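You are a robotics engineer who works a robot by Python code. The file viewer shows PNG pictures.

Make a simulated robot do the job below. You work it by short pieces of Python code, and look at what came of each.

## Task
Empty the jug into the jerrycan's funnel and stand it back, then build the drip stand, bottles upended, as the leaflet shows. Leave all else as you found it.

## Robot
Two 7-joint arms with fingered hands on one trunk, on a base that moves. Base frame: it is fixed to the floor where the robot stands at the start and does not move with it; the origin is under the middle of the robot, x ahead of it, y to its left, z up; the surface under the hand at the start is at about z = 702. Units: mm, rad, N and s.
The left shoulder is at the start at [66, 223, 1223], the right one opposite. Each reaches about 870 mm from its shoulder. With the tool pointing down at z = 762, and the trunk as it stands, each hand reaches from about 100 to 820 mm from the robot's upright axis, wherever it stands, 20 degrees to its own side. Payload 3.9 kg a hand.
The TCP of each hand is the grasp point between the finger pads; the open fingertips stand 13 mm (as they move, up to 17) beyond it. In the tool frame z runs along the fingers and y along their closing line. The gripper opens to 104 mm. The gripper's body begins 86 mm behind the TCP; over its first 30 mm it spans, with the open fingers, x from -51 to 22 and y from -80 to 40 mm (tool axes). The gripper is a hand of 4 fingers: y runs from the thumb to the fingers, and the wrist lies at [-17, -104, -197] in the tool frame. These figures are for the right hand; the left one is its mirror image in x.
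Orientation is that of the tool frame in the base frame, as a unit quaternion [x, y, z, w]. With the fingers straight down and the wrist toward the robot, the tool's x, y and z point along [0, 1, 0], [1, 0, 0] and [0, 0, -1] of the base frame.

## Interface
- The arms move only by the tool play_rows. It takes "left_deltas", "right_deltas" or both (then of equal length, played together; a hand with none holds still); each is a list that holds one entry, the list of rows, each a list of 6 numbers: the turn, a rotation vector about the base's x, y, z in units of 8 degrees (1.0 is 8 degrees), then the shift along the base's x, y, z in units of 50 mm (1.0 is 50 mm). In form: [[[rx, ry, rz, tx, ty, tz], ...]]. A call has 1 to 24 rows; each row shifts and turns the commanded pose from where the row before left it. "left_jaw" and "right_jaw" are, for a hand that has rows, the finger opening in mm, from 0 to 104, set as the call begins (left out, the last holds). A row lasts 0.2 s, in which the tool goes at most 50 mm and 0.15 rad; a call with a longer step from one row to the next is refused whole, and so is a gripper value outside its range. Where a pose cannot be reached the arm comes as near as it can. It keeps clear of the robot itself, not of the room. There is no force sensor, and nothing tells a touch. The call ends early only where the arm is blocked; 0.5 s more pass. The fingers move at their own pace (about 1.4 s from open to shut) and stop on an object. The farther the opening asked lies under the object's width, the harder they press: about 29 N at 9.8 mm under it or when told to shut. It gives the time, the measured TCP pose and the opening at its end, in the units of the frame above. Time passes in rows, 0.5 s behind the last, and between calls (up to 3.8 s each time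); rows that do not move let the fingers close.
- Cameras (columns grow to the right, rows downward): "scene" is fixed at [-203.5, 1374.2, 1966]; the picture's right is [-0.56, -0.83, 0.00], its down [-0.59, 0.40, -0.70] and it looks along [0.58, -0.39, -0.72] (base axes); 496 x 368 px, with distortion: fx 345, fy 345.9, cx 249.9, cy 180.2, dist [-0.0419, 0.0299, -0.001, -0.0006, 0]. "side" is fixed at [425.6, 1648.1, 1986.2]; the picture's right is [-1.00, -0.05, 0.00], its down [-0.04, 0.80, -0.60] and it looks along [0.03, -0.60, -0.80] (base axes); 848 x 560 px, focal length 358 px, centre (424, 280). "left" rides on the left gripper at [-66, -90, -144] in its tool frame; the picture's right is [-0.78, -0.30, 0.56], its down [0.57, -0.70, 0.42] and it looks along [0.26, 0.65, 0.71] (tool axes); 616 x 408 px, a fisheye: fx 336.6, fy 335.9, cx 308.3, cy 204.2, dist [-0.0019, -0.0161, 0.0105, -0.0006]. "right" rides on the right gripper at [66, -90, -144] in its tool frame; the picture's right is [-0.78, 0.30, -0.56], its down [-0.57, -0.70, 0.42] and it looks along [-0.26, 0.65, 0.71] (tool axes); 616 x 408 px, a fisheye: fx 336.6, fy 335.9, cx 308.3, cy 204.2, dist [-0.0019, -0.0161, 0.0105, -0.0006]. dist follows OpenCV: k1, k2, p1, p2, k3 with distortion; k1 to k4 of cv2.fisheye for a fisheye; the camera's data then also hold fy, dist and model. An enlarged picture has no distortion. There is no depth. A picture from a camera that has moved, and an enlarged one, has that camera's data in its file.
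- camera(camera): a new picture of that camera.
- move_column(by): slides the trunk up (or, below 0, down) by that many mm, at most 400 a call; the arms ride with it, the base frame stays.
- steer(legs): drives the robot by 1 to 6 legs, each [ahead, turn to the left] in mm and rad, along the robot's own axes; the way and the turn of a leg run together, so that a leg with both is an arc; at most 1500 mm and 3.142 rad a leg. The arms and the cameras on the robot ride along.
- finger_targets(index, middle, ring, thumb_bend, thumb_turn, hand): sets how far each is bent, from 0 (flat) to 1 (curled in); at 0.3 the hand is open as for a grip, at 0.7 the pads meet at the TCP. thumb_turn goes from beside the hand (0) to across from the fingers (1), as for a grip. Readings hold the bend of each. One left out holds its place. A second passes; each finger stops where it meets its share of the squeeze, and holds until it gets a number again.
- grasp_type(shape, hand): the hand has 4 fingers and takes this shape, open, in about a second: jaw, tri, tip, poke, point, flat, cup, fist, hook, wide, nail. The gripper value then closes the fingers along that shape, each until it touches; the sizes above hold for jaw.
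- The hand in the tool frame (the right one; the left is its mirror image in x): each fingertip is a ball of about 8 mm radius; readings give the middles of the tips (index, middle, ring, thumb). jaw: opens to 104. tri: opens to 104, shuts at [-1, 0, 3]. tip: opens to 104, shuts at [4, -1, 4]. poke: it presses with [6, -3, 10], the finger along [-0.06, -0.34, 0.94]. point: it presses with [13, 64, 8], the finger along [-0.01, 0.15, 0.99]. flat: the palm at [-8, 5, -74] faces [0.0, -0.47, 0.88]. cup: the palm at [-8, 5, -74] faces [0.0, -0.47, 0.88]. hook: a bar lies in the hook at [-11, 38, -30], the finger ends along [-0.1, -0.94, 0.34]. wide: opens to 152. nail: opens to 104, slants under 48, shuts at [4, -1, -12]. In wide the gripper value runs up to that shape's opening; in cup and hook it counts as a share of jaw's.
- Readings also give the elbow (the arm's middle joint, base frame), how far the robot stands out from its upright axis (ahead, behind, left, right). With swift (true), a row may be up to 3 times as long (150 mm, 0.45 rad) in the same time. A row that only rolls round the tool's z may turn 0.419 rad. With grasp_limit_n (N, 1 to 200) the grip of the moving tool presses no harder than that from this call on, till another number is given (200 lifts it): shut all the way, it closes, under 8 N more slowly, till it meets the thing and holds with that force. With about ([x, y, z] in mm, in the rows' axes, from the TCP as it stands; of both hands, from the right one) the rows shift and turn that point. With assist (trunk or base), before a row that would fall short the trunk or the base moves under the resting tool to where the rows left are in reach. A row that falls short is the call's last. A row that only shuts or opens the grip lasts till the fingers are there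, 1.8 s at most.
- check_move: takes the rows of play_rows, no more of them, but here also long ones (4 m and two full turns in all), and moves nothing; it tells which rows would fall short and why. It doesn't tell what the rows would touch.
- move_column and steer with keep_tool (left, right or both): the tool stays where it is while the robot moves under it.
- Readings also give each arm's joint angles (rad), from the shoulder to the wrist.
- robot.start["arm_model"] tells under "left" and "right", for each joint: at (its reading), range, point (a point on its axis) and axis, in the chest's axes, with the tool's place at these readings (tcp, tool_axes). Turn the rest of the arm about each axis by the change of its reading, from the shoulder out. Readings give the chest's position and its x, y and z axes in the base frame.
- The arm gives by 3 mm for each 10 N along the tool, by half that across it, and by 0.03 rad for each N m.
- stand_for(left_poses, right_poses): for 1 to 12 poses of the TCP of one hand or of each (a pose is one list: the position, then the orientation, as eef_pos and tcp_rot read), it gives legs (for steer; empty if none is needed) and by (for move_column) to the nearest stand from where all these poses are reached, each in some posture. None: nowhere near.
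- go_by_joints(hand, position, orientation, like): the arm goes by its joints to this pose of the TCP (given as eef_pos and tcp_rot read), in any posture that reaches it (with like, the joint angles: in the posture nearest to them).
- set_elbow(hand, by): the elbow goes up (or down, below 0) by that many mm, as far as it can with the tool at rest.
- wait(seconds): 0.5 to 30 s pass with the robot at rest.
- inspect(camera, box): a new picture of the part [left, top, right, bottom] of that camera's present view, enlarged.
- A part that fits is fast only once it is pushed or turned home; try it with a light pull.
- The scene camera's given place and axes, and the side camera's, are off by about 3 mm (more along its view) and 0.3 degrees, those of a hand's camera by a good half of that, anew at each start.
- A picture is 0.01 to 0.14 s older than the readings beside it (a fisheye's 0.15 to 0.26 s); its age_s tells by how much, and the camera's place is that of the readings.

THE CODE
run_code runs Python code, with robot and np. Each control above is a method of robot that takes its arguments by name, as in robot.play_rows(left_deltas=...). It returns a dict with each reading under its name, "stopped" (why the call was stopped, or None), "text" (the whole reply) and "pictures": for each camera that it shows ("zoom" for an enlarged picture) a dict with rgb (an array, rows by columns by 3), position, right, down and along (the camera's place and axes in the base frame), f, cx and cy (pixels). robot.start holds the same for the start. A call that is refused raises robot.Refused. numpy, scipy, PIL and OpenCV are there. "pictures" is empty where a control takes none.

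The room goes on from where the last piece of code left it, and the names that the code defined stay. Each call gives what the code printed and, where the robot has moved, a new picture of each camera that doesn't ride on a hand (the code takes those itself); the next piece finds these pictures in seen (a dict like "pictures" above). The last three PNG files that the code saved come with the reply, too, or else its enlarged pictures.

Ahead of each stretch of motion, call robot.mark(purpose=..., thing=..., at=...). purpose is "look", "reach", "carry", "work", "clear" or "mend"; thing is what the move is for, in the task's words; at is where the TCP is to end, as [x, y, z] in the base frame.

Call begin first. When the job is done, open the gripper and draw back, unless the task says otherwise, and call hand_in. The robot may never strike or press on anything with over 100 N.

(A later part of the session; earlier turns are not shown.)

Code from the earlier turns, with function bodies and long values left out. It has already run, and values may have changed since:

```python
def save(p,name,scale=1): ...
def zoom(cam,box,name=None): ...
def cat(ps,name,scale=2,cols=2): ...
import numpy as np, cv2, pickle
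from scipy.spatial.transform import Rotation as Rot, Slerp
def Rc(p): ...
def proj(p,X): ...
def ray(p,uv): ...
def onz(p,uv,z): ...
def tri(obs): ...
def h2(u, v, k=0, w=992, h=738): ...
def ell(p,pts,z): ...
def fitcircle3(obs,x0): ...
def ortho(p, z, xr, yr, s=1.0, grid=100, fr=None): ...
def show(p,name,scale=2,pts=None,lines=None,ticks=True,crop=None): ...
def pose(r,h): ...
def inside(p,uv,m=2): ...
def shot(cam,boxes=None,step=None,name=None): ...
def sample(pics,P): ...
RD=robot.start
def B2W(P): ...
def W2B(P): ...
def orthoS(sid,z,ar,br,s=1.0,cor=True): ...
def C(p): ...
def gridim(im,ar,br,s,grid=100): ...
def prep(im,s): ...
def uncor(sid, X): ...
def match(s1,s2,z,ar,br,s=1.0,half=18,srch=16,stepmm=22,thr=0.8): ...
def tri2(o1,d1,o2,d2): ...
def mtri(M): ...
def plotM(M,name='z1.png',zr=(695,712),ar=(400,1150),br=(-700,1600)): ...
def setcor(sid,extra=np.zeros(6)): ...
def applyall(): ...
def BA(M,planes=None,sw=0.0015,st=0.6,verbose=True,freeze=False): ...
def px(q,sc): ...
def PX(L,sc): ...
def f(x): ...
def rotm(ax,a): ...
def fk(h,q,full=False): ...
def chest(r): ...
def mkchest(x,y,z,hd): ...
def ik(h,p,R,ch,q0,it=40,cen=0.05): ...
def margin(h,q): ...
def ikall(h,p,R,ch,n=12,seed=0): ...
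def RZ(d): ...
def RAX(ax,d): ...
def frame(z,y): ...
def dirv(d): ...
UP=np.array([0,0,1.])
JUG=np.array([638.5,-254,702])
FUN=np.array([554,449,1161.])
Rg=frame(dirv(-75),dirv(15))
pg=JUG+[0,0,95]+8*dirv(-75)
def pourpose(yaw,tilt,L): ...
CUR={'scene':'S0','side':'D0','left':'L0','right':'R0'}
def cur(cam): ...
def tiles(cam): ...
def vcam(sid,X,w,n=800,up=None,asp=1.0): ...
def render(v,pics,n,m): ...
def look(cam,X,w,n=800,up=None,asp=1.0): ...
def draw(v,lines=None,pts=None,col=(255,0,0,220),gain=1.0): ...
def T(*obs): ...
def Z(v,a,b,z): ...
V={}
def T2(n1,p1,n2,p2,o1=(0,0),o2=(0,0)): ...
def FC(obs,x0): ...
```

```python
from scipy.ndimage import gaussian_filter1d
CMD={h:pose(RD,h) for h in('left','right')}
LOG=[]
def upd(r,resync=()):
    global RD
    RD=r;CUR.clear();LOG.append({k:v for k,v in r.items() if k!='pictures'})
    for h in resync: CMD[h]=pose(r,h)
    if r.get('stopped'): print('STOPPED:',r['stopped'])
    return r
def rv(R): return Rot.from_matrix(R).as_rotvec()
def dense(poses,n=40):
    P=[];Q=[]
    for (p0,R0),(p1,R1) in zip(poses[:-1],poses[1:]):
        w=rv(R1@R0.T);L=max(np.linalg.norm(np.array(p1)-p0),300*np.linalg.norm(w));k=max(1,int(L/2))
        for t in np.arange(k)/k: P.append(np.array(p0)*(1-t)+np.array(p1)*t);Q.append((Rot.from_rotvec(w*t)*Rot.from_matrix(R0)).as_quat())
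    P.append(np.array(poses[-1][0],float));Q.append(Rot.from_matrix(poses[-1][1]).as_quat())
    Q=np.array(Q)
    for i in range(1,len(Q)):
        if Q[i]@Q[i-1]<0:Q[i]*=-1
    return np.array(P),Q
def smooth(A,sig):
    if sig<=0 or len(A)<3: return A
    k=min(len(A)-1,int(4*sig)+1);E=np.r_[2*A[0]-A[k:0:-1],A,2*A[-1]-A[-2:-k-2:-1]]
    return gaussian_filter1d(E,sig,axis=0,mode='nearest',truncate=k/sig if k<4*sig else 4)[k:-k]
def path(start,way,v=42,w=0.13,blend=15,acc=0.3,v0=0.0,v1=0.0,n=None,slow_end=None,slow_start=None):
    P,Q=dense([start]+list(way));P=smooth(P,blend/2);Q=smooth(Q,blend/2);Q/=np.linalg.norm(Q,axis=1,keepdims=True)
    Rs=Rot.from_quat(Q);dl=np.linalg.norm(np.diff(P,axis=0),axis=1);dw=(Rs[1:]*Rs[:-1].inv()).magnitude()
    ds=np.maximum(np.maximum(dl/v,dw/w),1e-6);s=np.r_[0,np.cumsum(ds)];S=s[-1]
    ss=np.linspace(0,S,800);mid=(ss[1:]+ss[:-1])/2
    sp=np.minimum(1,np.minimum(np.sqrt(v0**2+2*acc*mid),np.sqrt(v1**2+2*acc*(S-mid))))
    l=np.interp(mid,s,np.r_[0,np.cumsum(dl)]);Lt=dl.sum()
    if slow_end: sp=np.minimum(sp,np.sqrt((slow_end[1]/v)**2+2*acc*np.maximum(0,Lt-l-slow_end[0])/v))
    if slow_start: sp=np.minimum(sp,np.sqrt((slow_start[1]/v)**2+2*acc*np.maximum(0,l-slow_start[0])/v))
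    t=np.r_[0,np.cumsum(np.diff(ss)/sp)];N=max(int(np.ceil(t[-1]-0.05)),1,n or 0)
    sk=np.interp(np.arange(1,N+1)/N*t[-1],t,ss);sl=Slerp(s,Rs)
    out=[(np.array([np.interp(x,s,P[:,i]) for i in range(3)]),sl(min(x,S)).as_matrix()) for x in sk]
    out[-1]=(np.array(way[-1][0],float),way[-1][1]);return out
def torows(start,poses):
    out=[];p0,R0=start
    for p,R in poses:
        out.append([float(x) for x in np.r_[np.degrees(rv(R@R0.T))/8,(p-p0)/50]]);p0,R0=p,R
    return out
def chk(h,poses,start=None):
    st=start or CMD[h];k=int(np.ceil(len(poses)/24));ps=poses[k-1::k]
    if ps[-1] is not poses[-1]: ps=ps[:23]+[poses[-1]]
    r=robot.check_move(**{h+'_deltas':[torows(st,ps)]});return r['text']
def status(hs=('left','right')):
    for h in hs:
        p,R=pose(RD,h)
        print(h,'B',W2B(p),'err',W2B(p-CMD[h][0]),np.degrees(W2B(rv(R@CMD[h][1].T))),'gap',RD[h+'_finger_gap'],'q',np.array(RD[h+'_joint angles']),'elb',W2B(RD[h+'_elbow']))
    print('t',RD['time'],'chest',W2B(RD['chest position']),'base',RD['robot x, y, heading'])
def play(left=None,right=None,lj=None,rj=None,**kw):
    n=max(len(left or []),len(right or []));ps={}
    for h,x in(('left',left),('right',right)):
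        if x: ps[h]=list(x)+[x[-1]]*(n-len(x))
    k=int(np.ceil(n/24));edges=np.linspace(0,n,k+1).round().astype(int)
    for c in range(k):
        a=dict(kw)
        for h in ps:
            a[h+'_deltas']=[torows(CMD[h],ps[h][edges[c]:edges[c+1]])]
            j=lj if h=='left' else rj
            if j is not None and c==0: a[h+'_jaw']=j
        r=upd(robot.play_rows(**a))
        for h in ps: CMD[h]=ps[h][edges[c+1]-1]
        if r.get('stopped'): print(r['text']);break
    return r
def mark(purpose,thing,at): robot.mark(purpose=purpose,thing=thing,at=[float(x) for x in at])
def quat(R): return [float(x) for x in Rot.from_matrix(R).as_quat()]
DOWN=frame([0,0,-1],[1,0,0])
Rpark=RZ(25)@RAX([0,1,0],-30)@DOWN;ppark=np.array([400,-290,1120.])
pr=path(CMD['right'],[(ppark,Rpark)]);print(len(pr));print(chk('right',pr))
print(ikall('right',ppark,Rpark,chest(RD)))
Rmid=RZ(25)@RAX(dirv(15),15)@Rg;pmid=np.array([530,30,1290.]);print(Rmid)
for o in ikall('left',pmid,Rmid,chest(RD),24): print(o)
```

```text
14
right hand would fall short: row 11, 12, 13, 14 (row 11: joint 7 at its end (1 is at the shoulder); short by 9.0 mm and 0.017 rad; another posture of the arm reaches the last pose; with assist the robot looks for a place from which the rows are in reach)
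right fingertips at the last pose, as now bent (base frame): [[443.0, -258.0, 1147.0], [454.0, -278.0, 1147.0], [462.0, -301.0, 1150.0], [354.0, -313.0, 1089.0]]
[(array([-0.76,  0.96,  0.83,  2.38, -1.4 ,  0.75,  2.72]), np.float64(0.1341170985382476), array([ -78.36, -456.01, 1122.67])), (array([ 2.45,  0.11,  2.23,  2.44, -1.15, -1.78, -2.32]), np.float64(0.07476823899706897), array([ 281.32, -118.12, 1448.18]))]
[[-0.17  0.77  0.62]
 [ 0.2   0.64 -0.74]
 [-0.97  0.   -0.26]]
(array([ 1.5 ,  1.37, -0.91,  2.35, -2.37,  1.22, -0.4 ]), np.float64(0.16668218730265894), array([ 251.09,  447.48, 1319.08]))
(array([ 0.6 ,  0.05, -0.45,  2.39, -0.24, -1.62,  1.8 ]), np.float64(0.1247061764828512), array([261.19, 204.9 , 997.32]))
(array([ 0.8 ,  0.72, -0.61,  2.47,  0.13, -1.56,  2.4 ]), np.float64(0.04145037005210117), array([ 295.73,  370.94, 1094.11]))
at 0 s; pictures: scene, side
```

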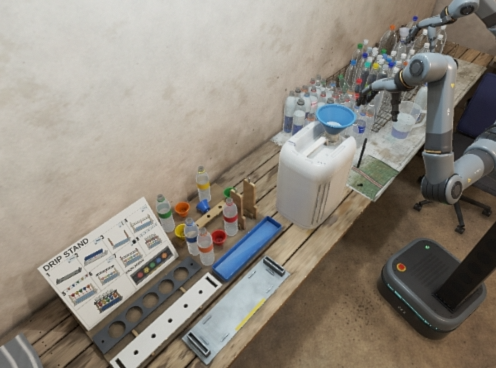

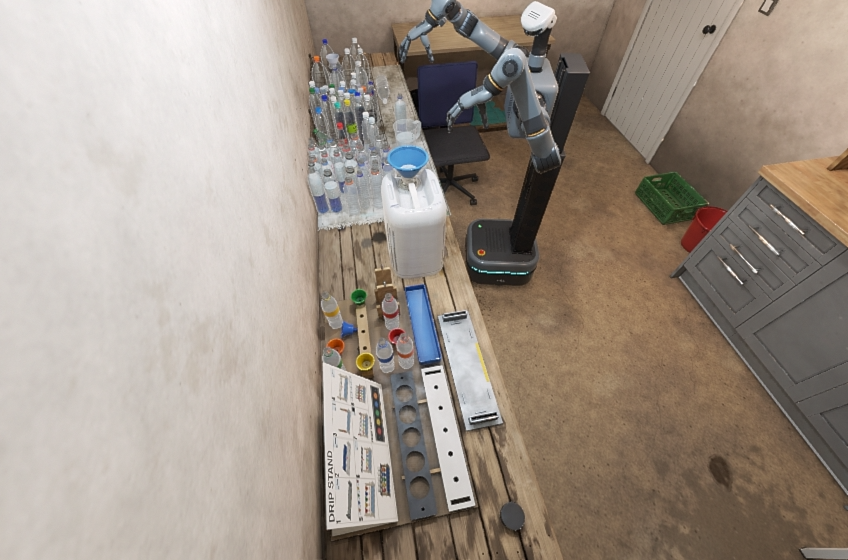

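```python
def track(h,poses,ch,q0,it=8,cen=0.03):
    q=np.array(q0,float);out=[]
    for p,R in poses:
        q,e,pts=ik(h,p,R,ch,q,it=it+6,cen=cen);out.append((q,e,margin(h,q),pts))
    return out
ch=chest(RD)
for q in([-0.5,0.5,0.2,2.1,-0.6,0.7,-2.2],[-0.4,0.7,0.0,2.0,-0.8,0.9,-2.2],[0.0,0.9,-0.3,2.0,-0.8,1.2,-2.2],[-0.6,0.6,0.0,2.1,-0.5,0.5,-2.1]):
    p,R,pts,_=fk('right',q,True);print(q,p+ch[0],'z',R[:,2],'y',R[:,1],'elb',pts[3]+ch[0],'wr',pts[5]+ch[0])
for q in([1.3,0.5,-1.4,1.4,-0.9,-0.6,-2.2],[1.4,0.8,-1.5,1.6,-0.8,-0.7,-2.1]):
    p,R,pts,_=fk('left',q,True);print(q,p+ch[0],'z',R[:,2],'y',R[:,1],'elb',pts[3]+ch[0],'wr',pts[5]+ch[0])
for pm,Rm in[([560,-60,1260],RAX(dirv(15),10)@Rg),([540,-20,1280],RAX(dirv(15),15)@Rg),([560,-100,1200],Rg)]:
    print(pm,ik('left',pm,Rm,ch,[1.4,0.8,-1.5,1.6,-0.8,-0.7,-2.1])[:2])
```

```text
[-0.5, 0.5, 0.2, 2.1, -0.6, 0.7, -2.2] [ 447.62 -302.51 1155.14] z [0.35 0.52 0.78] y [ 0.82  0.24 -0.52] elb [ -49.19 -359.26  993.07] wr [ 285.91 -415.3  1050.52]
[-0.4, 0.7, 0.0, 2.0, -0.8, 0.9, -2.2] [ 433.72 -186.91 1082.86] z [0.12 0.82 0.56] y [ 0.66  0.35 -0.66] elb [ -13.94 -405.25 1011.36] wr [ 328.   -376.91 1032.43]
[0.0, 0.9, -0.3, 2.0, -0.8, 1.2, -2.2] [ 360.9   -73.62 1119.18] z [-0.5   0.76  0.42] y [ 0.43  0.64 -0.64] elb [  98.77 -443.25 1035.33] wr [ 401.74 -291.54 1093.4 ]
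[-0.6, 0.6, 0.0, 2.1, -0.5, 0.5, -2.1] [ 462.99 -283.81 1062.4 ] z [0.61 0.38 0.7 ] y [ 0.6   0.36 -0.72] elb [ -72.66 -375.16 1016.76] wr [ 271.93 -381.07 1000.32]
[1.3, 0.5, -1.4, 1.4, -0.9, -0.6, -2.2] [ 634.34 -211.99 1210.91] z [ 0.18 -0.94  0.28] y [ 0.98  0.18 -0.04] elb [ 370.14  268.07 1175.71] wr [ 495.85  -50.02 1144.28]
[1.4, 0.8, -1.5, 1.6, -0.8, -0.7, -2.1] [ 660.41 -107.15 1255.18] z [ 0.29 -0.9   0.33] y [ 0.95  0.29 -0.04] elb [ 355.04  339.02 1230.13] wr [ 504.25   33.41 1179.61]
[560, -60, 1260] (array([ 2.01,  1.24, -2.02,  2.18, -0.28, -0.56, -2.52]), np.float64(7.271590237154412e-13))
[540, -20, 1280] (array([ 2.19,  1.42, -2.14,  2.3 , -0.11, -0.43, -2.72]), np.float64(7.492415230540124e-12))
[560, -100, 1200] (array([ 1.65,  1.02, -1.84,  2.06, -0.55, -0.8 , -2.39]), np.float64(4.297387018192815e-13))
at 0 s; pictures: none, as the robot has not moved
```

```python
qL=np.array(RD['left_joint angles']);qR=np.array(RD['right_joint angles'])
pmid=np.array([600,-80,1290.]);Rmid=Rg
qm,e,pts=ik('left',pmid,Rmid,ch,[1.65,1.02,-1.84,2.06,-0.55,-0.8,-2.39]);print(qm,e,pts[3])
for t in np.linspace(0,1,11):
    p,R,pts,_=fk('left',qL*(1-t)+qm*t,True);print(round(t,1),p+ch[0],R[:,2],'wr',pts[5]+ch[0],'el',pts[3]+ch[0])
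rs=np.random.RandomState(0);best=[]
for k in range(30000):
    q=np.array([rs.uniform(-.7,1.8),rs.uniform(.2,1.8),rs.uniform(-1.5,1),rs.uniform(1.5,2.15),rs.uniform(-2.3,0),rs.uniform(0,1.6),rs.uniform(-2.6,-1.6)])
    p,R,pts,_=fk('right',q,True);p=p+ch[0]
    if 330<p[0]<470 and -420<p[1]<-230 and 1120<p[2]<1330 and pts[5][0]<380:
        best.append((np.linalg.norm(rv(R@CMD['right'][1].T)),q,p,R,pts[3]+ch[0],pts[5]+ch[0]))
best.sort(key=lambda b:b[0])
for b in best[:6]: print(round(np.degrees(b[0])),b[1],b[2],'z',b[3][:,2],'y',b[3][:,1],b[4],b[5])
```

```text
[ 1.87  1.12 -1.86  1.98 -0.43 -0.57 -2.32] 7.642322200404108e-13 [ 300.19  382.99 1358.64]
0.0 [ 342.43  500.98 1329.4 ] [-0.  0. -1.] wr [ 238.15  517.73 1526.12] el [  56.4   514.2  1223.73]
0.1 [ 407.04  519.93 1307.2 ] [ 0.08  0.2  -0.98] wr [ 289.86  513.3  1497.14] el [  86.65  513.72 1208.67]
0.2 [ 474.13  524.46 1295.01] [ 0.19  0.42 -0.89] wr [ 342.87  490.01 1472.32] el [ 120.57  509.75 1199.27]
0.3 [ 541.47  510.17 1298.12] [ 0.33  0.63 -0.7 ] wr [ 392.41  448.25 1452.4 ] el [ 156.36  502.06 1196.58]
0.4 [ 604.77  472.36 1318.61] [ 0.51  0.76 -0.4 ] wr [ 433.49  390.68 1436.29] el [ 191.98  490.74 1201.2 ]
0.5 [ 657.15  407.02 1353.07] [ 0.68  0.73 -0.03] wr [ 462.13  322.29 1421.22] el [ 225.34  476.2  1213.21]
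0.6 [ 690.21  313.69 1391.29] [0.79 0.51 0.35] wr [ 476.53  250.09 1403.53] el [ 254.47  459.12 1232.22]
0.7 [ 697.3   199.05 1417.28] [0.78 0.1  0.61] wr [ 477.81  182.32 1379.88] el [ 277.7   440.34 1257.45]
0.8 [ 677.87   79.14 1413.91] [ 0.65 -0.38  0.66] wr [ 469.83  127.41 1348.76] el [ 293.68  420.81 1287.82]
0.9 [ 640.3   -22.33 1370.51] [ 0.44 -0.78  0.43] wr [ 458.16   92.61 1311.63] el [ 301.4   401.41 1322.06]
1.0 [ 599.99  -80.01 1290.1 ] [ 0.26 -0.97 -0.  ] wr [ 448.12   82.79 1273.29] el [ 300.16  382.96 1358.78]
15 [ 0.23  1.53  0.25  2.15 -1.76  1.46 -2.25] [ 466.51 -263.44 1156.34] z [ 0.05  0.13 -0.99] y [ 0.98 -0.22  0.02] [ 123.45 -508.62 1228.17] [ 351.84 -282.89 1346.85]
17 [-0.04  1.78  0.93  2.07 -1.56  1.55 -2.5 ] [ 418.73 -276.25 1319.72] z [ 0.27 -0.11 -0.96] y [ 0.96 -0.05  0.27] [  87.22 -500.46 1304.24] [ 264.87 -267.5  1481.18]
22 [-0.55  1.7   0.94  2.01 -1.75  1.53 -2.52] [ 431.42 -393.99 1155.47] z [-0.13 -0.16 -0.98] y [ 0.94 -0.32 -0.07] [  61.02 -506.6  1280.63] [ 352.81 -345.46 1358.65]
29 [ 0.28  1.76  0.48  1.8  -1.4   1.58 -2.25] [ 454.26 -304.2  1321.12] z [ 0.1   0.32 -0.94] y [ 0.93 -0.36 -0.03] [ 106.5  -501.   1298.35] [ 331.79 -344.67 1503.28]
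32 [ 0.29  1.62  0.36  1.82 -1.12  1.52 -2.48] [ 424.89 -249.91 1287.91] z [-0.17  0.5  -0.85] y [ 0.98  0.04 -0.18] [ 121.03 -507.2  1256.42] [ 355.4  -367.87 1464.19]
33 [-0.32  1.67  0.64  2.01 -1.72  1.44 -2.16] [ 456.19 -358.25 1128.36] z [-0.04  0.14 -0.99] y [ 0.85 -0.51 -0.11] [  74.04 -509.59 1263.45] [ 366.64 -345.89 1332.44]
at 0 s; pictures: none, as the robot has not moved
```

```python
ppark=np.array([420,-370,1260.]);Rpark=RAX([0,1,0],-8)@DOWN
pr=path(CMD['right'],[(ppark,Rpark)],v=48);t=chk('right',pr);print(t)
if 'fall short' not in t:
    mark('clear','right hand out of the way of the jug',ppark);play(right=pr);status(['right'])
    mark('reach','jug',pmid)
    r=upd(robot.go_by_joints(hand='left',position=list(pmid),orientation=quat(Rmid),like=[float(x) for x in qm]));CMD['left']=(pmid,Rmid);status()
```

```text
every row is in reach
right fingertips at the last pose, as now bent (base frame): [[479.0, -359.0, 1266.0], [480.0, -382.0, 1265.0], [479.0, -406.0, 1269.0], [361.0, -371.0, 1251.0]]
right B [ 325.97 -457.83 1260.1 ] err [ 1.55 -1.7   0.1 ] [0.19 0.18 0.25] gap 103.8 q [ 1.47  2.39 -1.11  2.07 -1.12  1.06 -3.02] elb [-134.54 -442.67 1341.7 ]
t 3.1 chest [   0.38    0.32 1220.4 ] base [1.6, -3.8, -0.001]
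left B [ 566.21 -215.69 1289.9 ] err [ 0.33 -0.8  -0.1 ] [0.01 0.11 0.17] gap 103.6 q [ 1.86  1.13 -1.85  1.98 -0.42 -0.57 -2.34] elb [ 378.53  306.25 1356.5 ]
right B [ 325.79 -457.69 1260.2 ] err [ 1.38 -1.56  0.2 ] [0.13 0.27 0.25] gap 103.8 q [ 1.48  2.39 -1.12  2.08 -1.13  1.07 -3.01] elb [-131.46 -444.01 1339.  ]
t 8.2 chest [   0.05    0.19 1220.9 ] base [1.6, -3.8, -0.001]
at 8 s; pictures: scene, side
```

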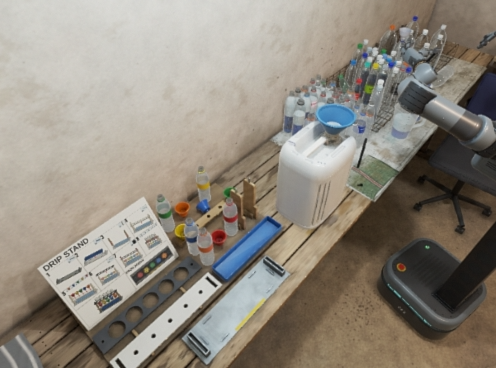

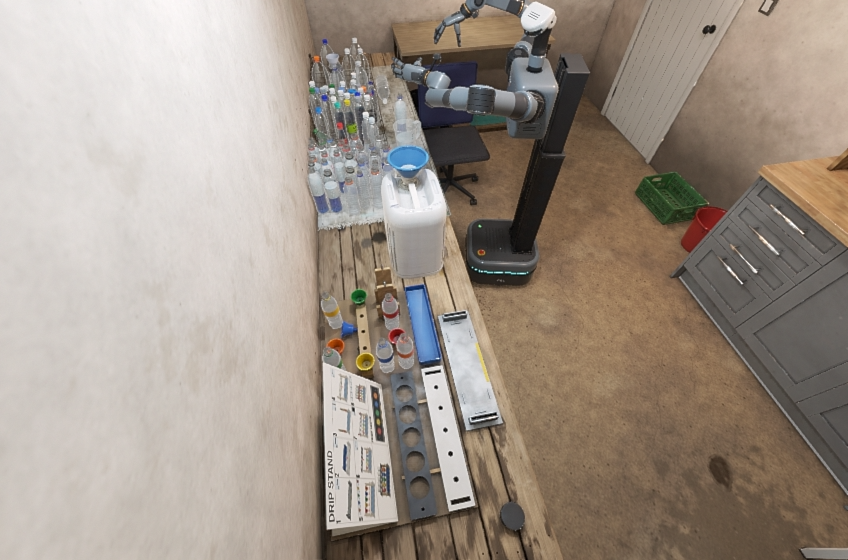

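```python
HS=['L0','R0',tiles('left'),tiles('right')]
mark('reach','jug',pmid-[0,0,220])
r=upd(robot.move_column(by=-220));print(r['text'])
for h in CMD: CMD[h]=(CMD[h][0]-[0,0,220],CMD[h][1])
status()
zt=Rg[:,2]
pre=pg-125*zt+[0,0,25]
ap=path(CMD['left'],[(pre,Rg),(pg-70*zt,Rg),(pg,Rg)]);print(len(ap),chk('left',ap))
LIP=FUN+[0,0,45]
for yaw in(25,35,45):
    ps=[pourpose(yaw,t,LIP-18*dirv(46+yaw)) for t in(30,60,90,125)]
    way=[(pre,Rg),(pg,Rg),(pg+[-20,40,120],Rg),(np.array([540,100,1080.]),RZ(yaw*.6)@Rg)]+ps
    full=path(CMD['left'],way,blend=0,acc=5)
    print(yaw,len(full),chk('left',full))
```

```text
time: 11.4
left_eef_pos: [599.7, -79.9, 1070.4]
left_tcp_rot: [0.427, 0.563, -0.431, 0.562]
left_finger_gap: 103.6
left_shape: jaw
left_bend: [0.3, 0.3, 0.3, 0.3, 0.98]
left_fingertips: [[-11.7, 59.7, 3.0], [10.3, 60.3, 3.8], [34.6, 60.8, 0.5], [0.3, -60.0, 1.5]]
left_joint angles: [1.866, 1.127, -1.852, 1.983, -0.419, -0.572, -2.332]
left_elbow: [300.3, 383.4, 1135.8]
right_eef_pos: [421.5, -371.9, 1040.6]
right_tcp_rot: [0.705, 0.706, 0.048, 0.047]
right_finger_gap: 103.8
right_shape: jaw
right_bend: [0.3, 0.3, 0.3, 0.3, 0.98]
right_fingertips: [[11.8, 59.2, 3.6], [-11.9, 59.3, 4.1], [-34.4, 59.8, 0.4], [-0.5, -59.7, 1.2]]
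right_joint angles: [1.471, 2.389, -1.119, 2.073, -1.122, 1.066, -3.016]
right_elbow: [-28.4, -462.7, 1120.6]
trunk travel left (down, up): [-455.0, 485.0]
robot x, y, heading: [1.6, -3.8, -0.001]
stands out: [671.0, 235.0, 460.0, 535.0]
chest position: [0.3, 0.1, 1000.7]
chest axes: [[1.0, 0.0, 0.0], [0.0, 1.0, 0.0], [0.0, 0.0, 1.0]]
left B [ 565.61 -214.73 1070.4 ] err [-0.27  0.17  0.4 ] [-0.14  0.3   0.34] gap 103.6 q [ 1.87  1.13 -1.85  1.98 -0.42 -0.57 -2.33] elb [ 379.92  304.7  1135.8 ]
right B [ 325.44 -458.32 1040.6 ] err [ 1.03 -2.19  0.6 ] [0.14 0.27 0.09] gap 103.8 q [ 1.47  2.39 -1.12  2.07 -1.12  1.07 -3.02] elb [-133.31 -443.99 1120.6 ]
t 11.4 chest [   0.31    0.03 1000.7 ] base [1.6, -3.8, -0.001]
13 every row is in reach
left fingertips at the last pose, as now bent (base frame): [[698.0, -250.0, 809.0], [700.0, -250.0, 786.0], [699.0, -246.0, 762.0], [583.0, -278.0, 797.0]]
25 40 every row is in reach
left fingertips at the last pose, as now bent (base frame): [[571.0, 377.0, 1276.0], [566.0, 359.0, 1289.0], [556.0, 340.0, 1301.0], [527.0, 443.0, 1366.0]]
35 40 every row is in reach
left fingertips at the last pose, as now bent (base frame): [[583.0, 381.0, 1275.0], [582.0, 362.0, 1288.0], [575.0, 342.0, 1300.0], [529.0, 439.0, 1365.0]]
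45 40 left hand would fall short: row 11 (row 11: joint 3, 4 at its end (1 is at the shoulder); short by 11.0 mm and 0.017 rad; another posture of the arm reaches the last pose; with assist the robot looks for a place from which the rows are in reach)
left fingertips at the last pose, as now bent (base frame): [[595.0, 388.0, 1276.0], [596.0, 369.0, 1289.0], [593.0, 348.0, 1301.0], [531.0, 434.0, 1365.0]]
at 11 s; pictures: scene, side, 171_zoom.png, 172_zoom.png, 173_zoom.png
```

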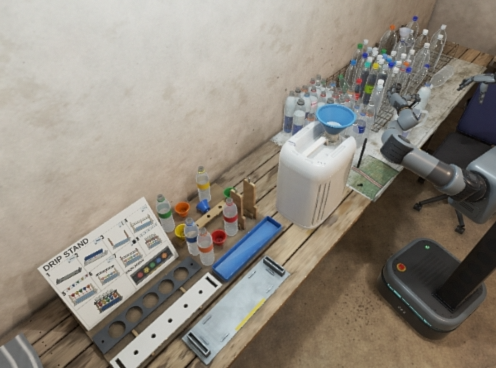

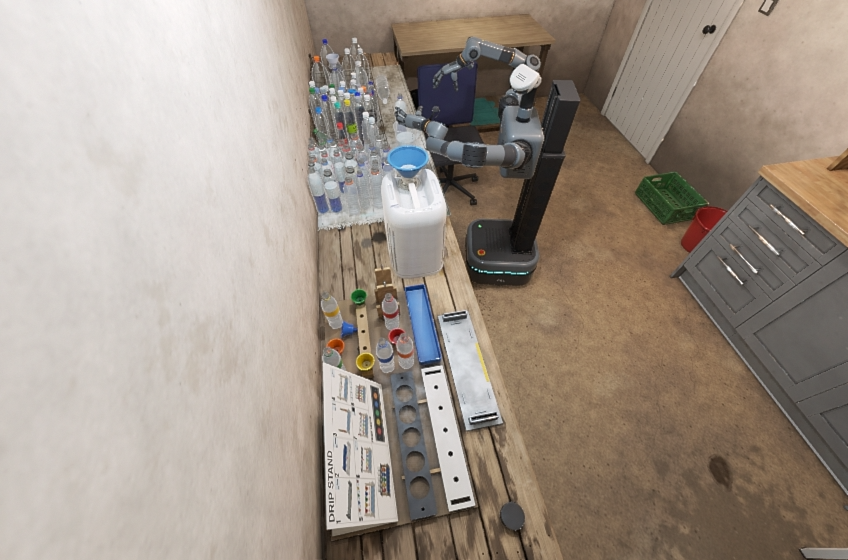

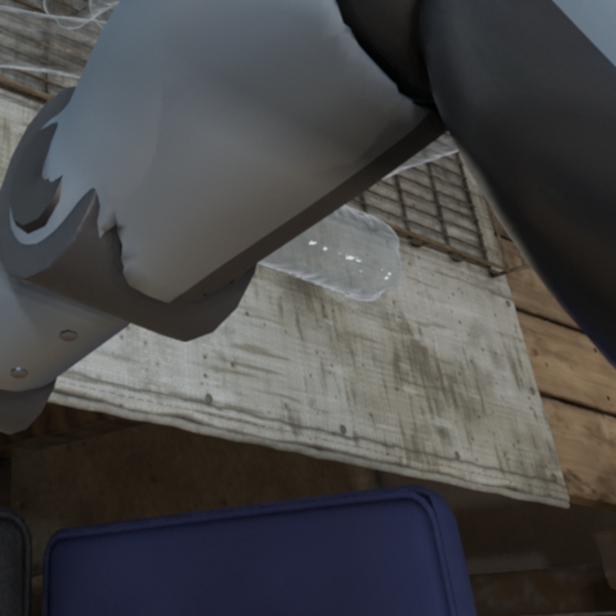

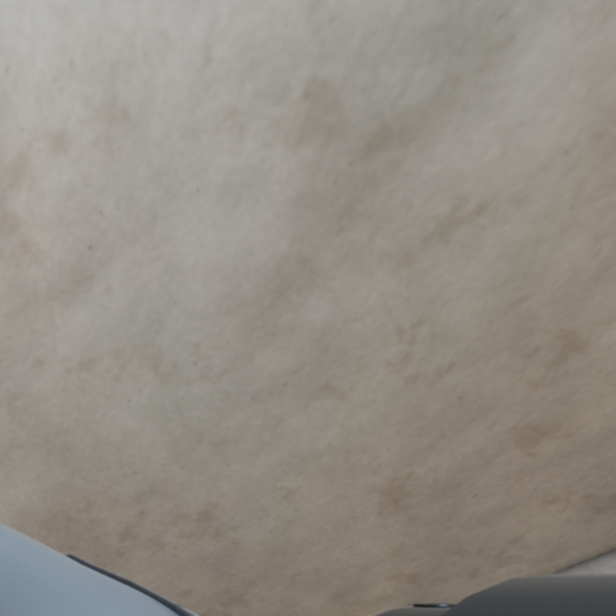

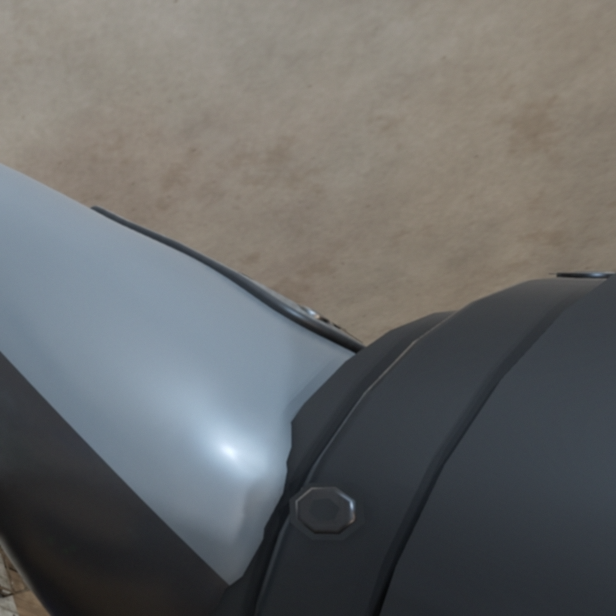

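```python
mark('reach','jug',pg)
r=upd(robot.grasp_type(shape='wide',hand='left'));print(r['left_finger_gap'],r['left_fingertips'])
pre=pg-80*zt+[0,0,5]
play(left=path(CMD['left'],[(pg-105*zt+[0,0,170],Rg),(pg-100*zt+[0,0,25],Rg),(pre,Rg)],blend=25))
status(['left'])
def circ(c,r,ax=UP,n=48):
    ax=np.array(ax,float);ax/=np.linalg.norm(ax);u=np.cross(ax,[1,0.3,0.2]);u/=np.linalg.norm(u);v=np.cross(ax,u)
    t=np.linspace(0,2*np.pi,n+1)[:,None];return np.array(c)+r*(np.cos(t)*u+np.sin(t)*v)
jm=[circ(JUG+[0,0,184],67.3),circ(JUG+[0,0,1],51),circ(JUG+[0,0,95],60)]
va=look('left',JUG+[0,0,95],330,900);vb=look('right',JUG+[0,0,95],400,900);vc=look('scene',JUG+[0,0,95],400,900);vd=look('side',JUG+[0,0,95],400,900)
cat([draw(v,jm) for v in(va,vb,vc,vd)],'z1.png',1,2)
```

```text
148.9 [[-14.6, 82.6, -14.0], [11.6, 81.6, -11.0], [36.3, 82.0, -14.7], [0.3, -84.3, -14.6]]
left B [ 560.1  -320.98  802.3 ] err [-1.27  0.15  0.3 ] [-0.27  0.2   0.11] gap 151.4 q [ 1.41  0.46 -1.94  1.37 -0.79 -0.85 -2.12] elb [423.79 158.51 972.2 ]
t 15.0 chest [   0.05   -0.22 1002.3 ] base [1.6, -3.8, -0.001]
at 15 s; pictures: scene, side, z1.png
```

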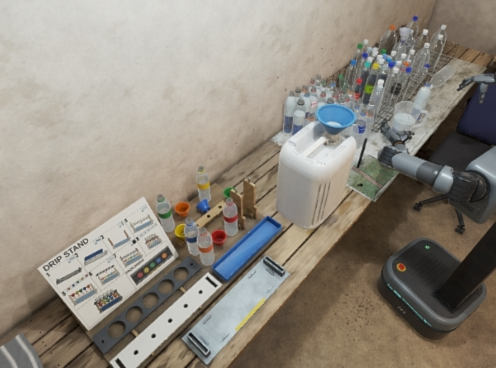

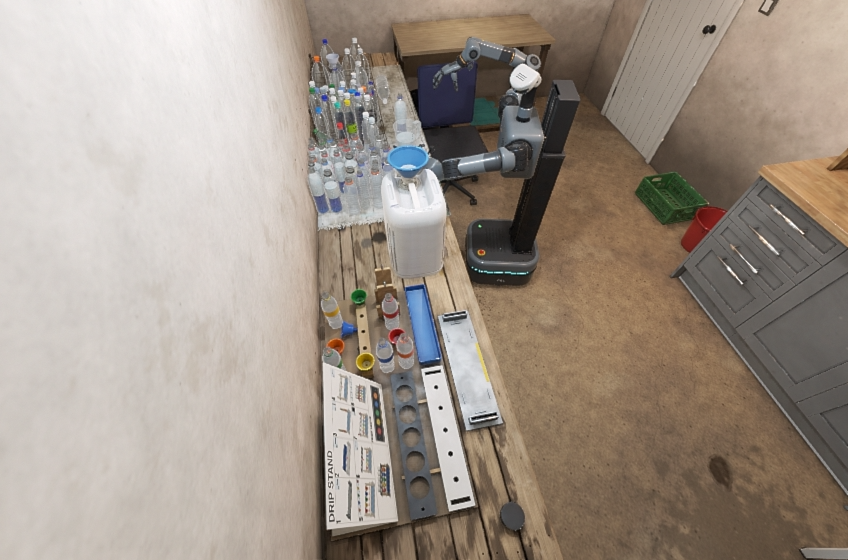

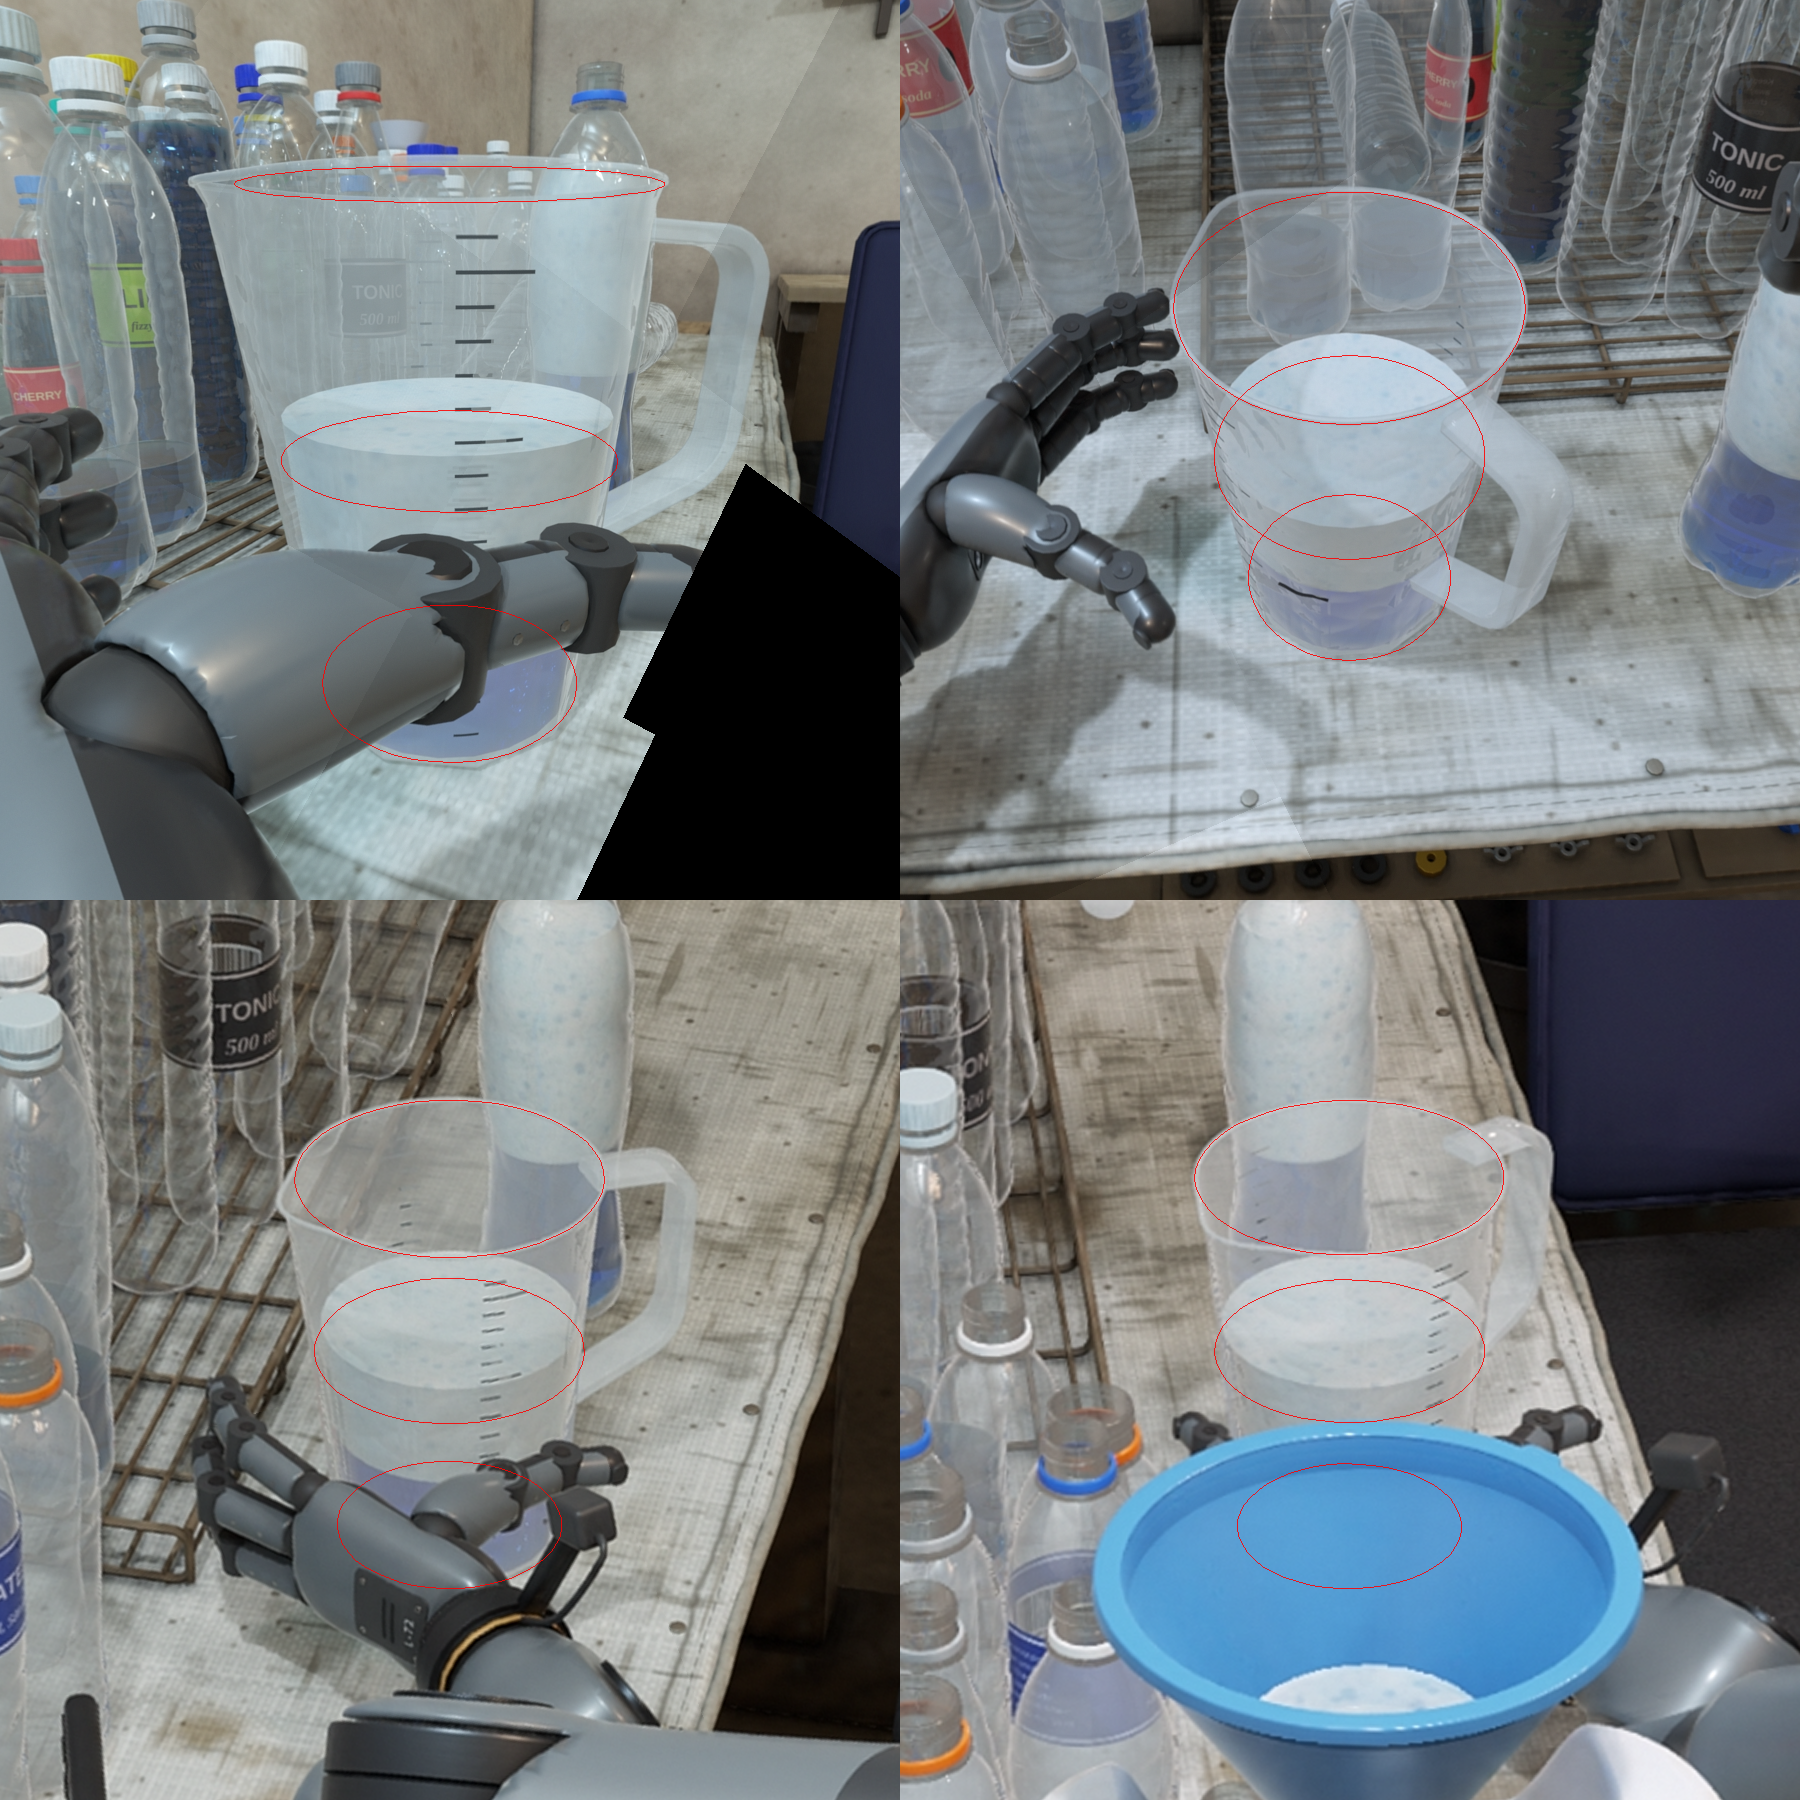

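```python
vu=look('right',B2W([520,-480,500]),500,900,up=UP)
HS+= [tiles('right')]
play(left=path(CMD['left'],[(pg,Rg)],v=22))
r=play(left=[CMD['left']],lj=0);status(['left']);print(r['left_fingertips'],r['left_bend'])
va=look('left',JUG+[0,0,95],330,900);vb=look('right',JUG+[0,0,95],300,900);vc=look('scene',JUG+[0,0,95],400,900)
cat([draw(v,jm) for v in(va,vb,vc)]+[vu],'z1.png',1,2)
```

```text
left B [ 564.08 -402.13  796.1 ] err [ 0.2  -1.04 -0.9 ] [-0.27  0.2   0.11] gap 137.9 q [ 1.4   0.18 -1.9   1.02 -0.75 -0.74 -2.09] elb [400.16  89.28 943.9 ]
t 18.1 chest [   0.05   -0.22 1002.3 ] base [1.6, -3.8, -0.001]
[[-14.0, 72.0, -5.9], [10.5, 66.0, 2.1], [35.1, 65.0, -3.2], [-0.4, -84.5, -14.8]] [0.23, 0.27, 0.26, 0.0, 0.96]
at 18 s; pictures: scene, side, z1.png
```

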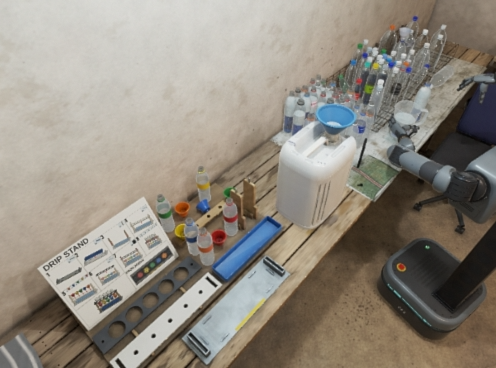

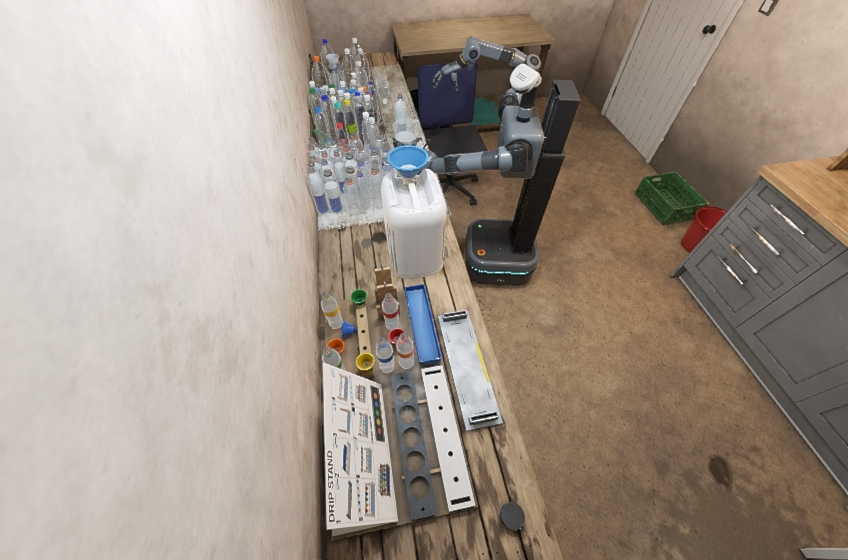

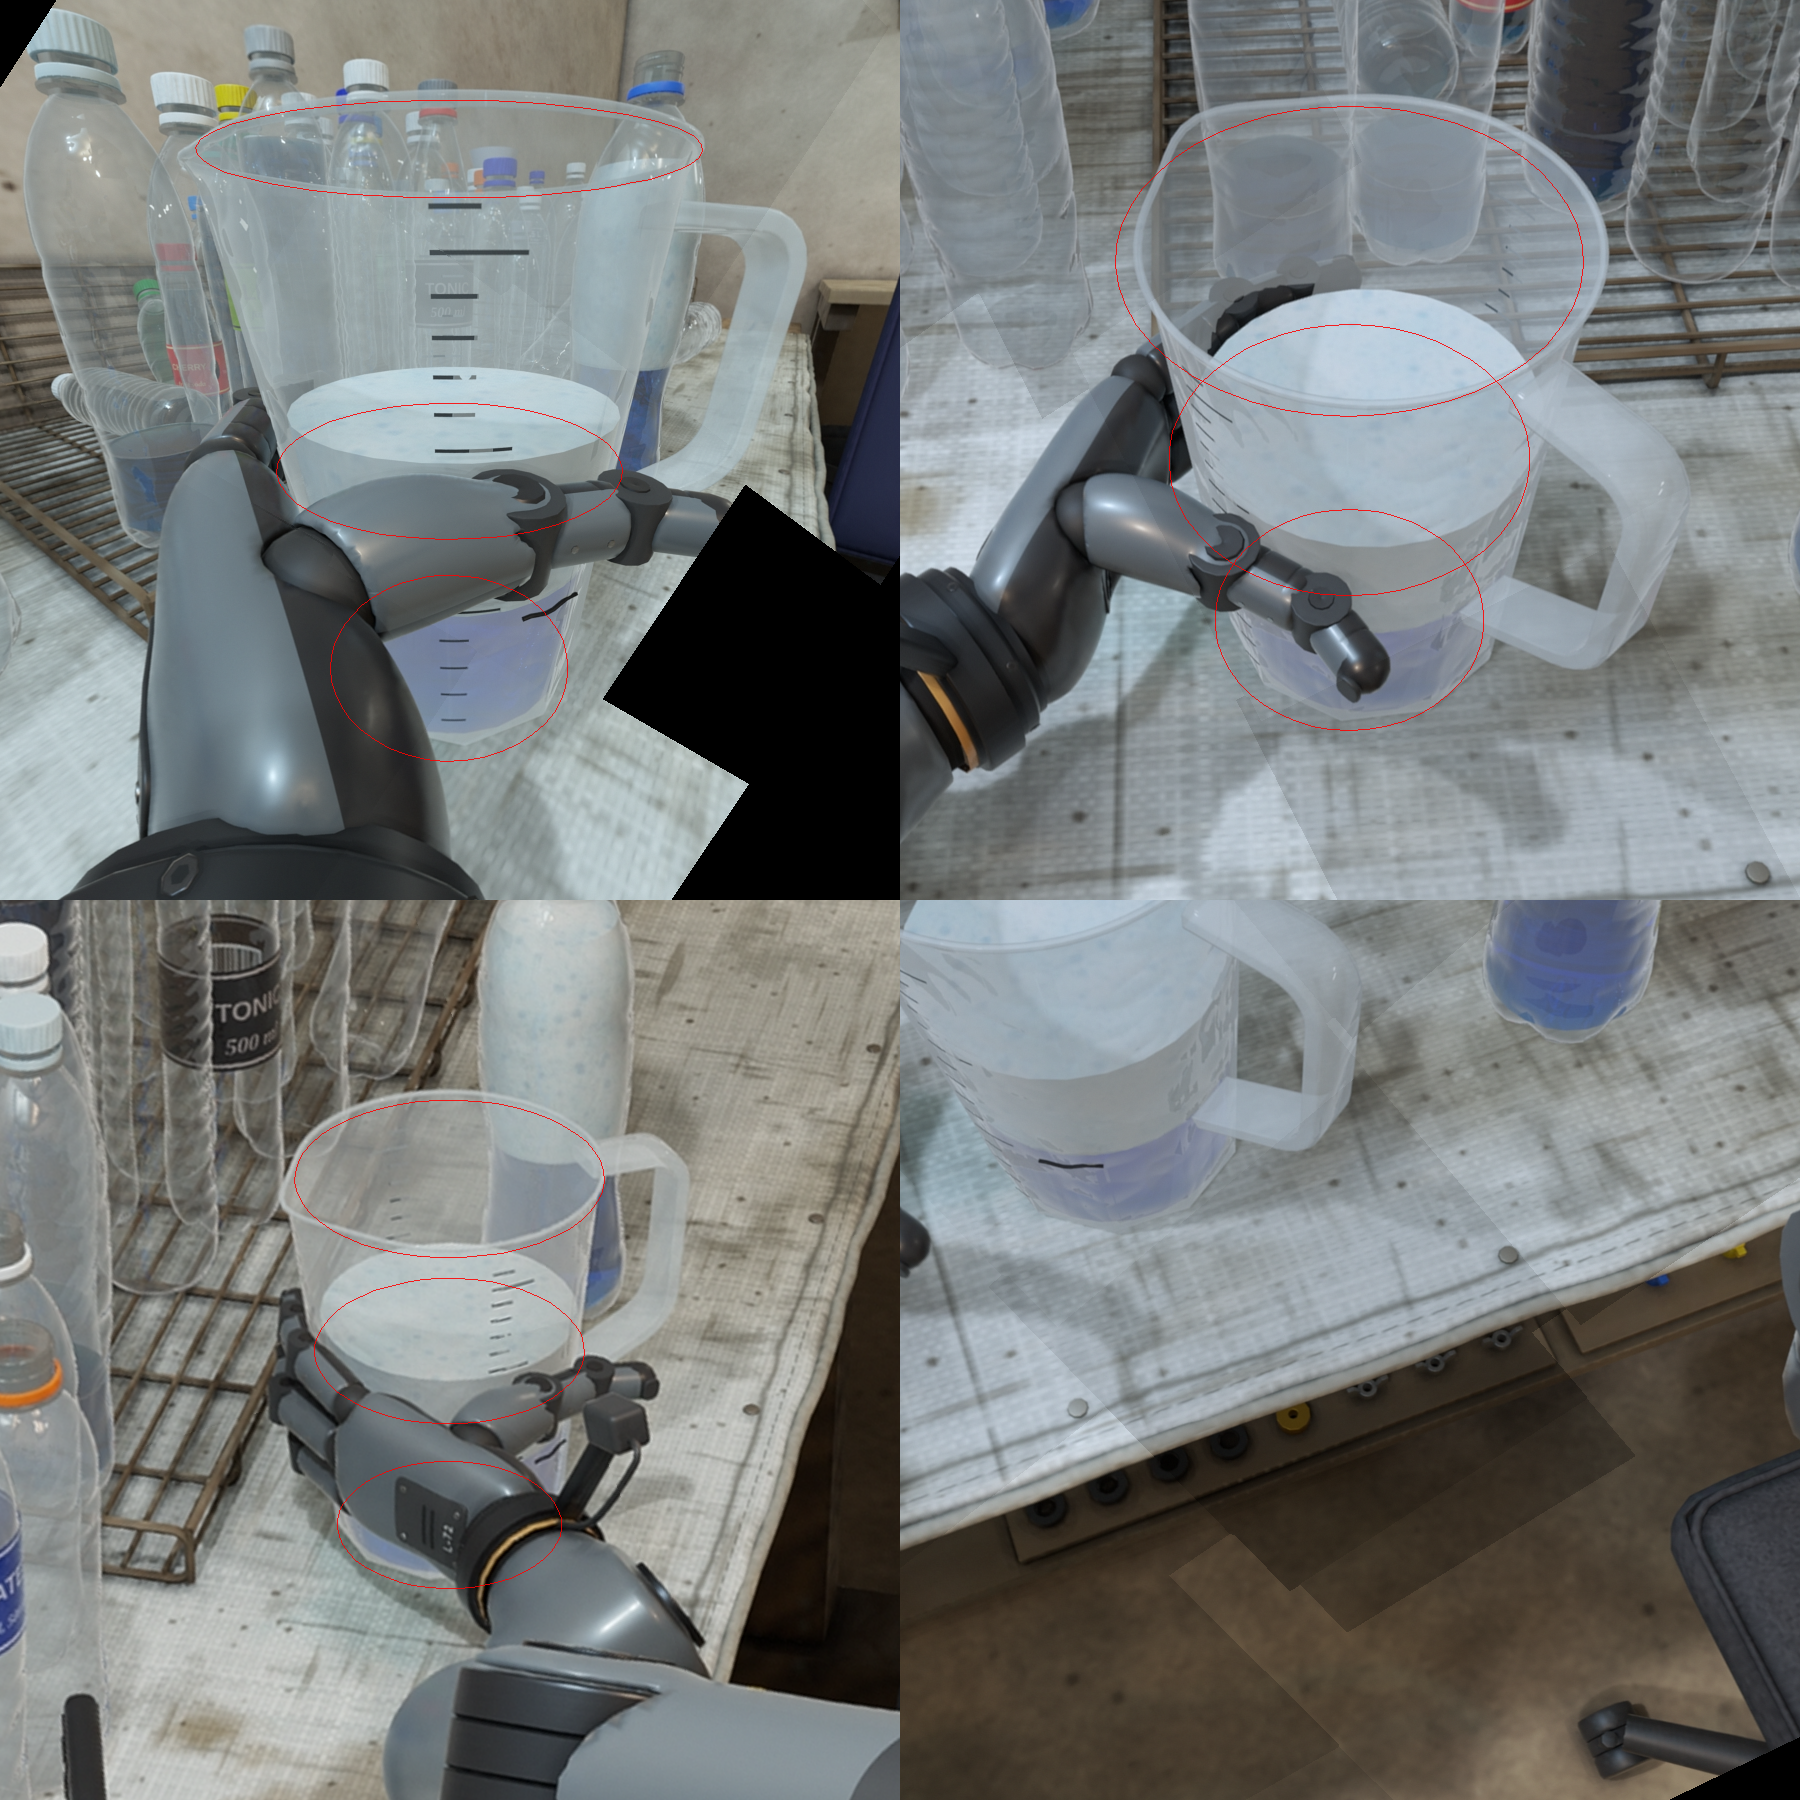

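```python
def TT(h,*obs):
    X,e=tri([(C(v),(a,b)) for v,a,b in obs]);p,R=pose(RD,h);return np.r_[R.T@(X-p),e.max()]
print('j1',TT('left',(vb,1225-900,540),(va,515,490),(vc,535,1385-900)))
print('j2',TT('left',(vb,1320-900,600),(va,632,485),(vc,593,1366-900)))
print('base ball',TT('left',(vb,1078-900,500),(va,310,560),(vc,455,1440-900)))
print('index knuckle',TT('left',(vb,1140-900,378),(va,225,455),(vc,345,1400-900)))
o=[(C(vb),[(1350-900,96),(1500-900,128),(1590-900,195),(1606-900,250),(1560-900,340),(1450-900,393),(1340-900,403),(1220-900,375),(1150-900,305),(1136-900,245)]),
   (C(vc),[(450,1091-900),(530,1103-900),(590,1137-900),(601,1168-900),(570,1218-900),(500,1244-900),(430,1247-900),(350,1107-900)]),
   (C(va),[(450,92),(600,100),(690,128),(704,148)])]
x,res=fitcircle3(o,[640,-258,886,67]);print(x,res);p,R=pose(RD,'left');print('centre in tool',R.T@(x[:3]-p))
print('spout',tri([(C(vb),(1183-900,120)),(C(vc),(283,1208-900)),(C(va),(180,155))]))
```

```text
j1 [-15.85 -46.9  -51.77   0.66]
j2 [-10.98 -67.71 -24.63   0.32]
base ball [-12.48 -22.79 -95.7    1.99]
index knuckle [-14.02  30.2  -76.84   1.82]
[ 641.13 -258.32  888.26   67.51] [ 0.36 -1.42  1.58  1.42  0.21 -0.87 -0.48  1.05 -0.92 -1.46 -0.88 -1.01 -0.3  -1.24  0.19  0.91  0.26  0.69  0.44  0.97 -0.26  0.76]
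centre in tool [-92.19   0.93  -3.78]
spout (array([ 686.73, -193.4 ,  888.91]), array([0.84, 0.75, 0.56]))
at 18 s; pictures: none, as the robot has not moved
```

```python
JC=x[:3].copy()
pg2=np.r_[JC[:2],pg[2]]-Rg@np.array([0,10,-1.5])
mark('mend','jug',pg2)
play(left=[CMD['left']]+path(CMD['left'],[(pg2,Rg)],n=2),lj=152)
r=play(left=[CMD['left']],lj=0);status(['left']);print(r['left_fingertips'],r['left_bend'])
jm2=[circ(JC,67.3),circ(JC-[0,0,185],51)]
va=look('left',JUG+[0,0,95],330,900);vb=look('right',JUG+[0,0,95],300,900);vc=look('scene',JUG+[0,0,95],400,900)
cat([draw(v,jm2) for v in(va,vb,vc)],'z1.png',1,2)
```

```text
left B [ 556.7 -400.3  796.7] err [ 1.45 -0.59 -0.3 ] [-0.26  0.31  0.22] gap 120.4 q [ 1.39  0.2  -1.9   1.07 -0.73 -0.77 -2.13] elb [401.14  93.47 946.  ]
t 22.5 chest [   0.15   -0.24 1002.3 ] base [1.6, -3.8, -0.001]
[[-13.1, 67.9, -4.5], [11.0, 64.7, 1.7], [35.1, 63.1, -3.3], [0.9, -57.8, 0.2]] [0.26, 0.27, 0.28, 0.1, 0.98]
at 22 s; pictures: scene, side, z1.png
```

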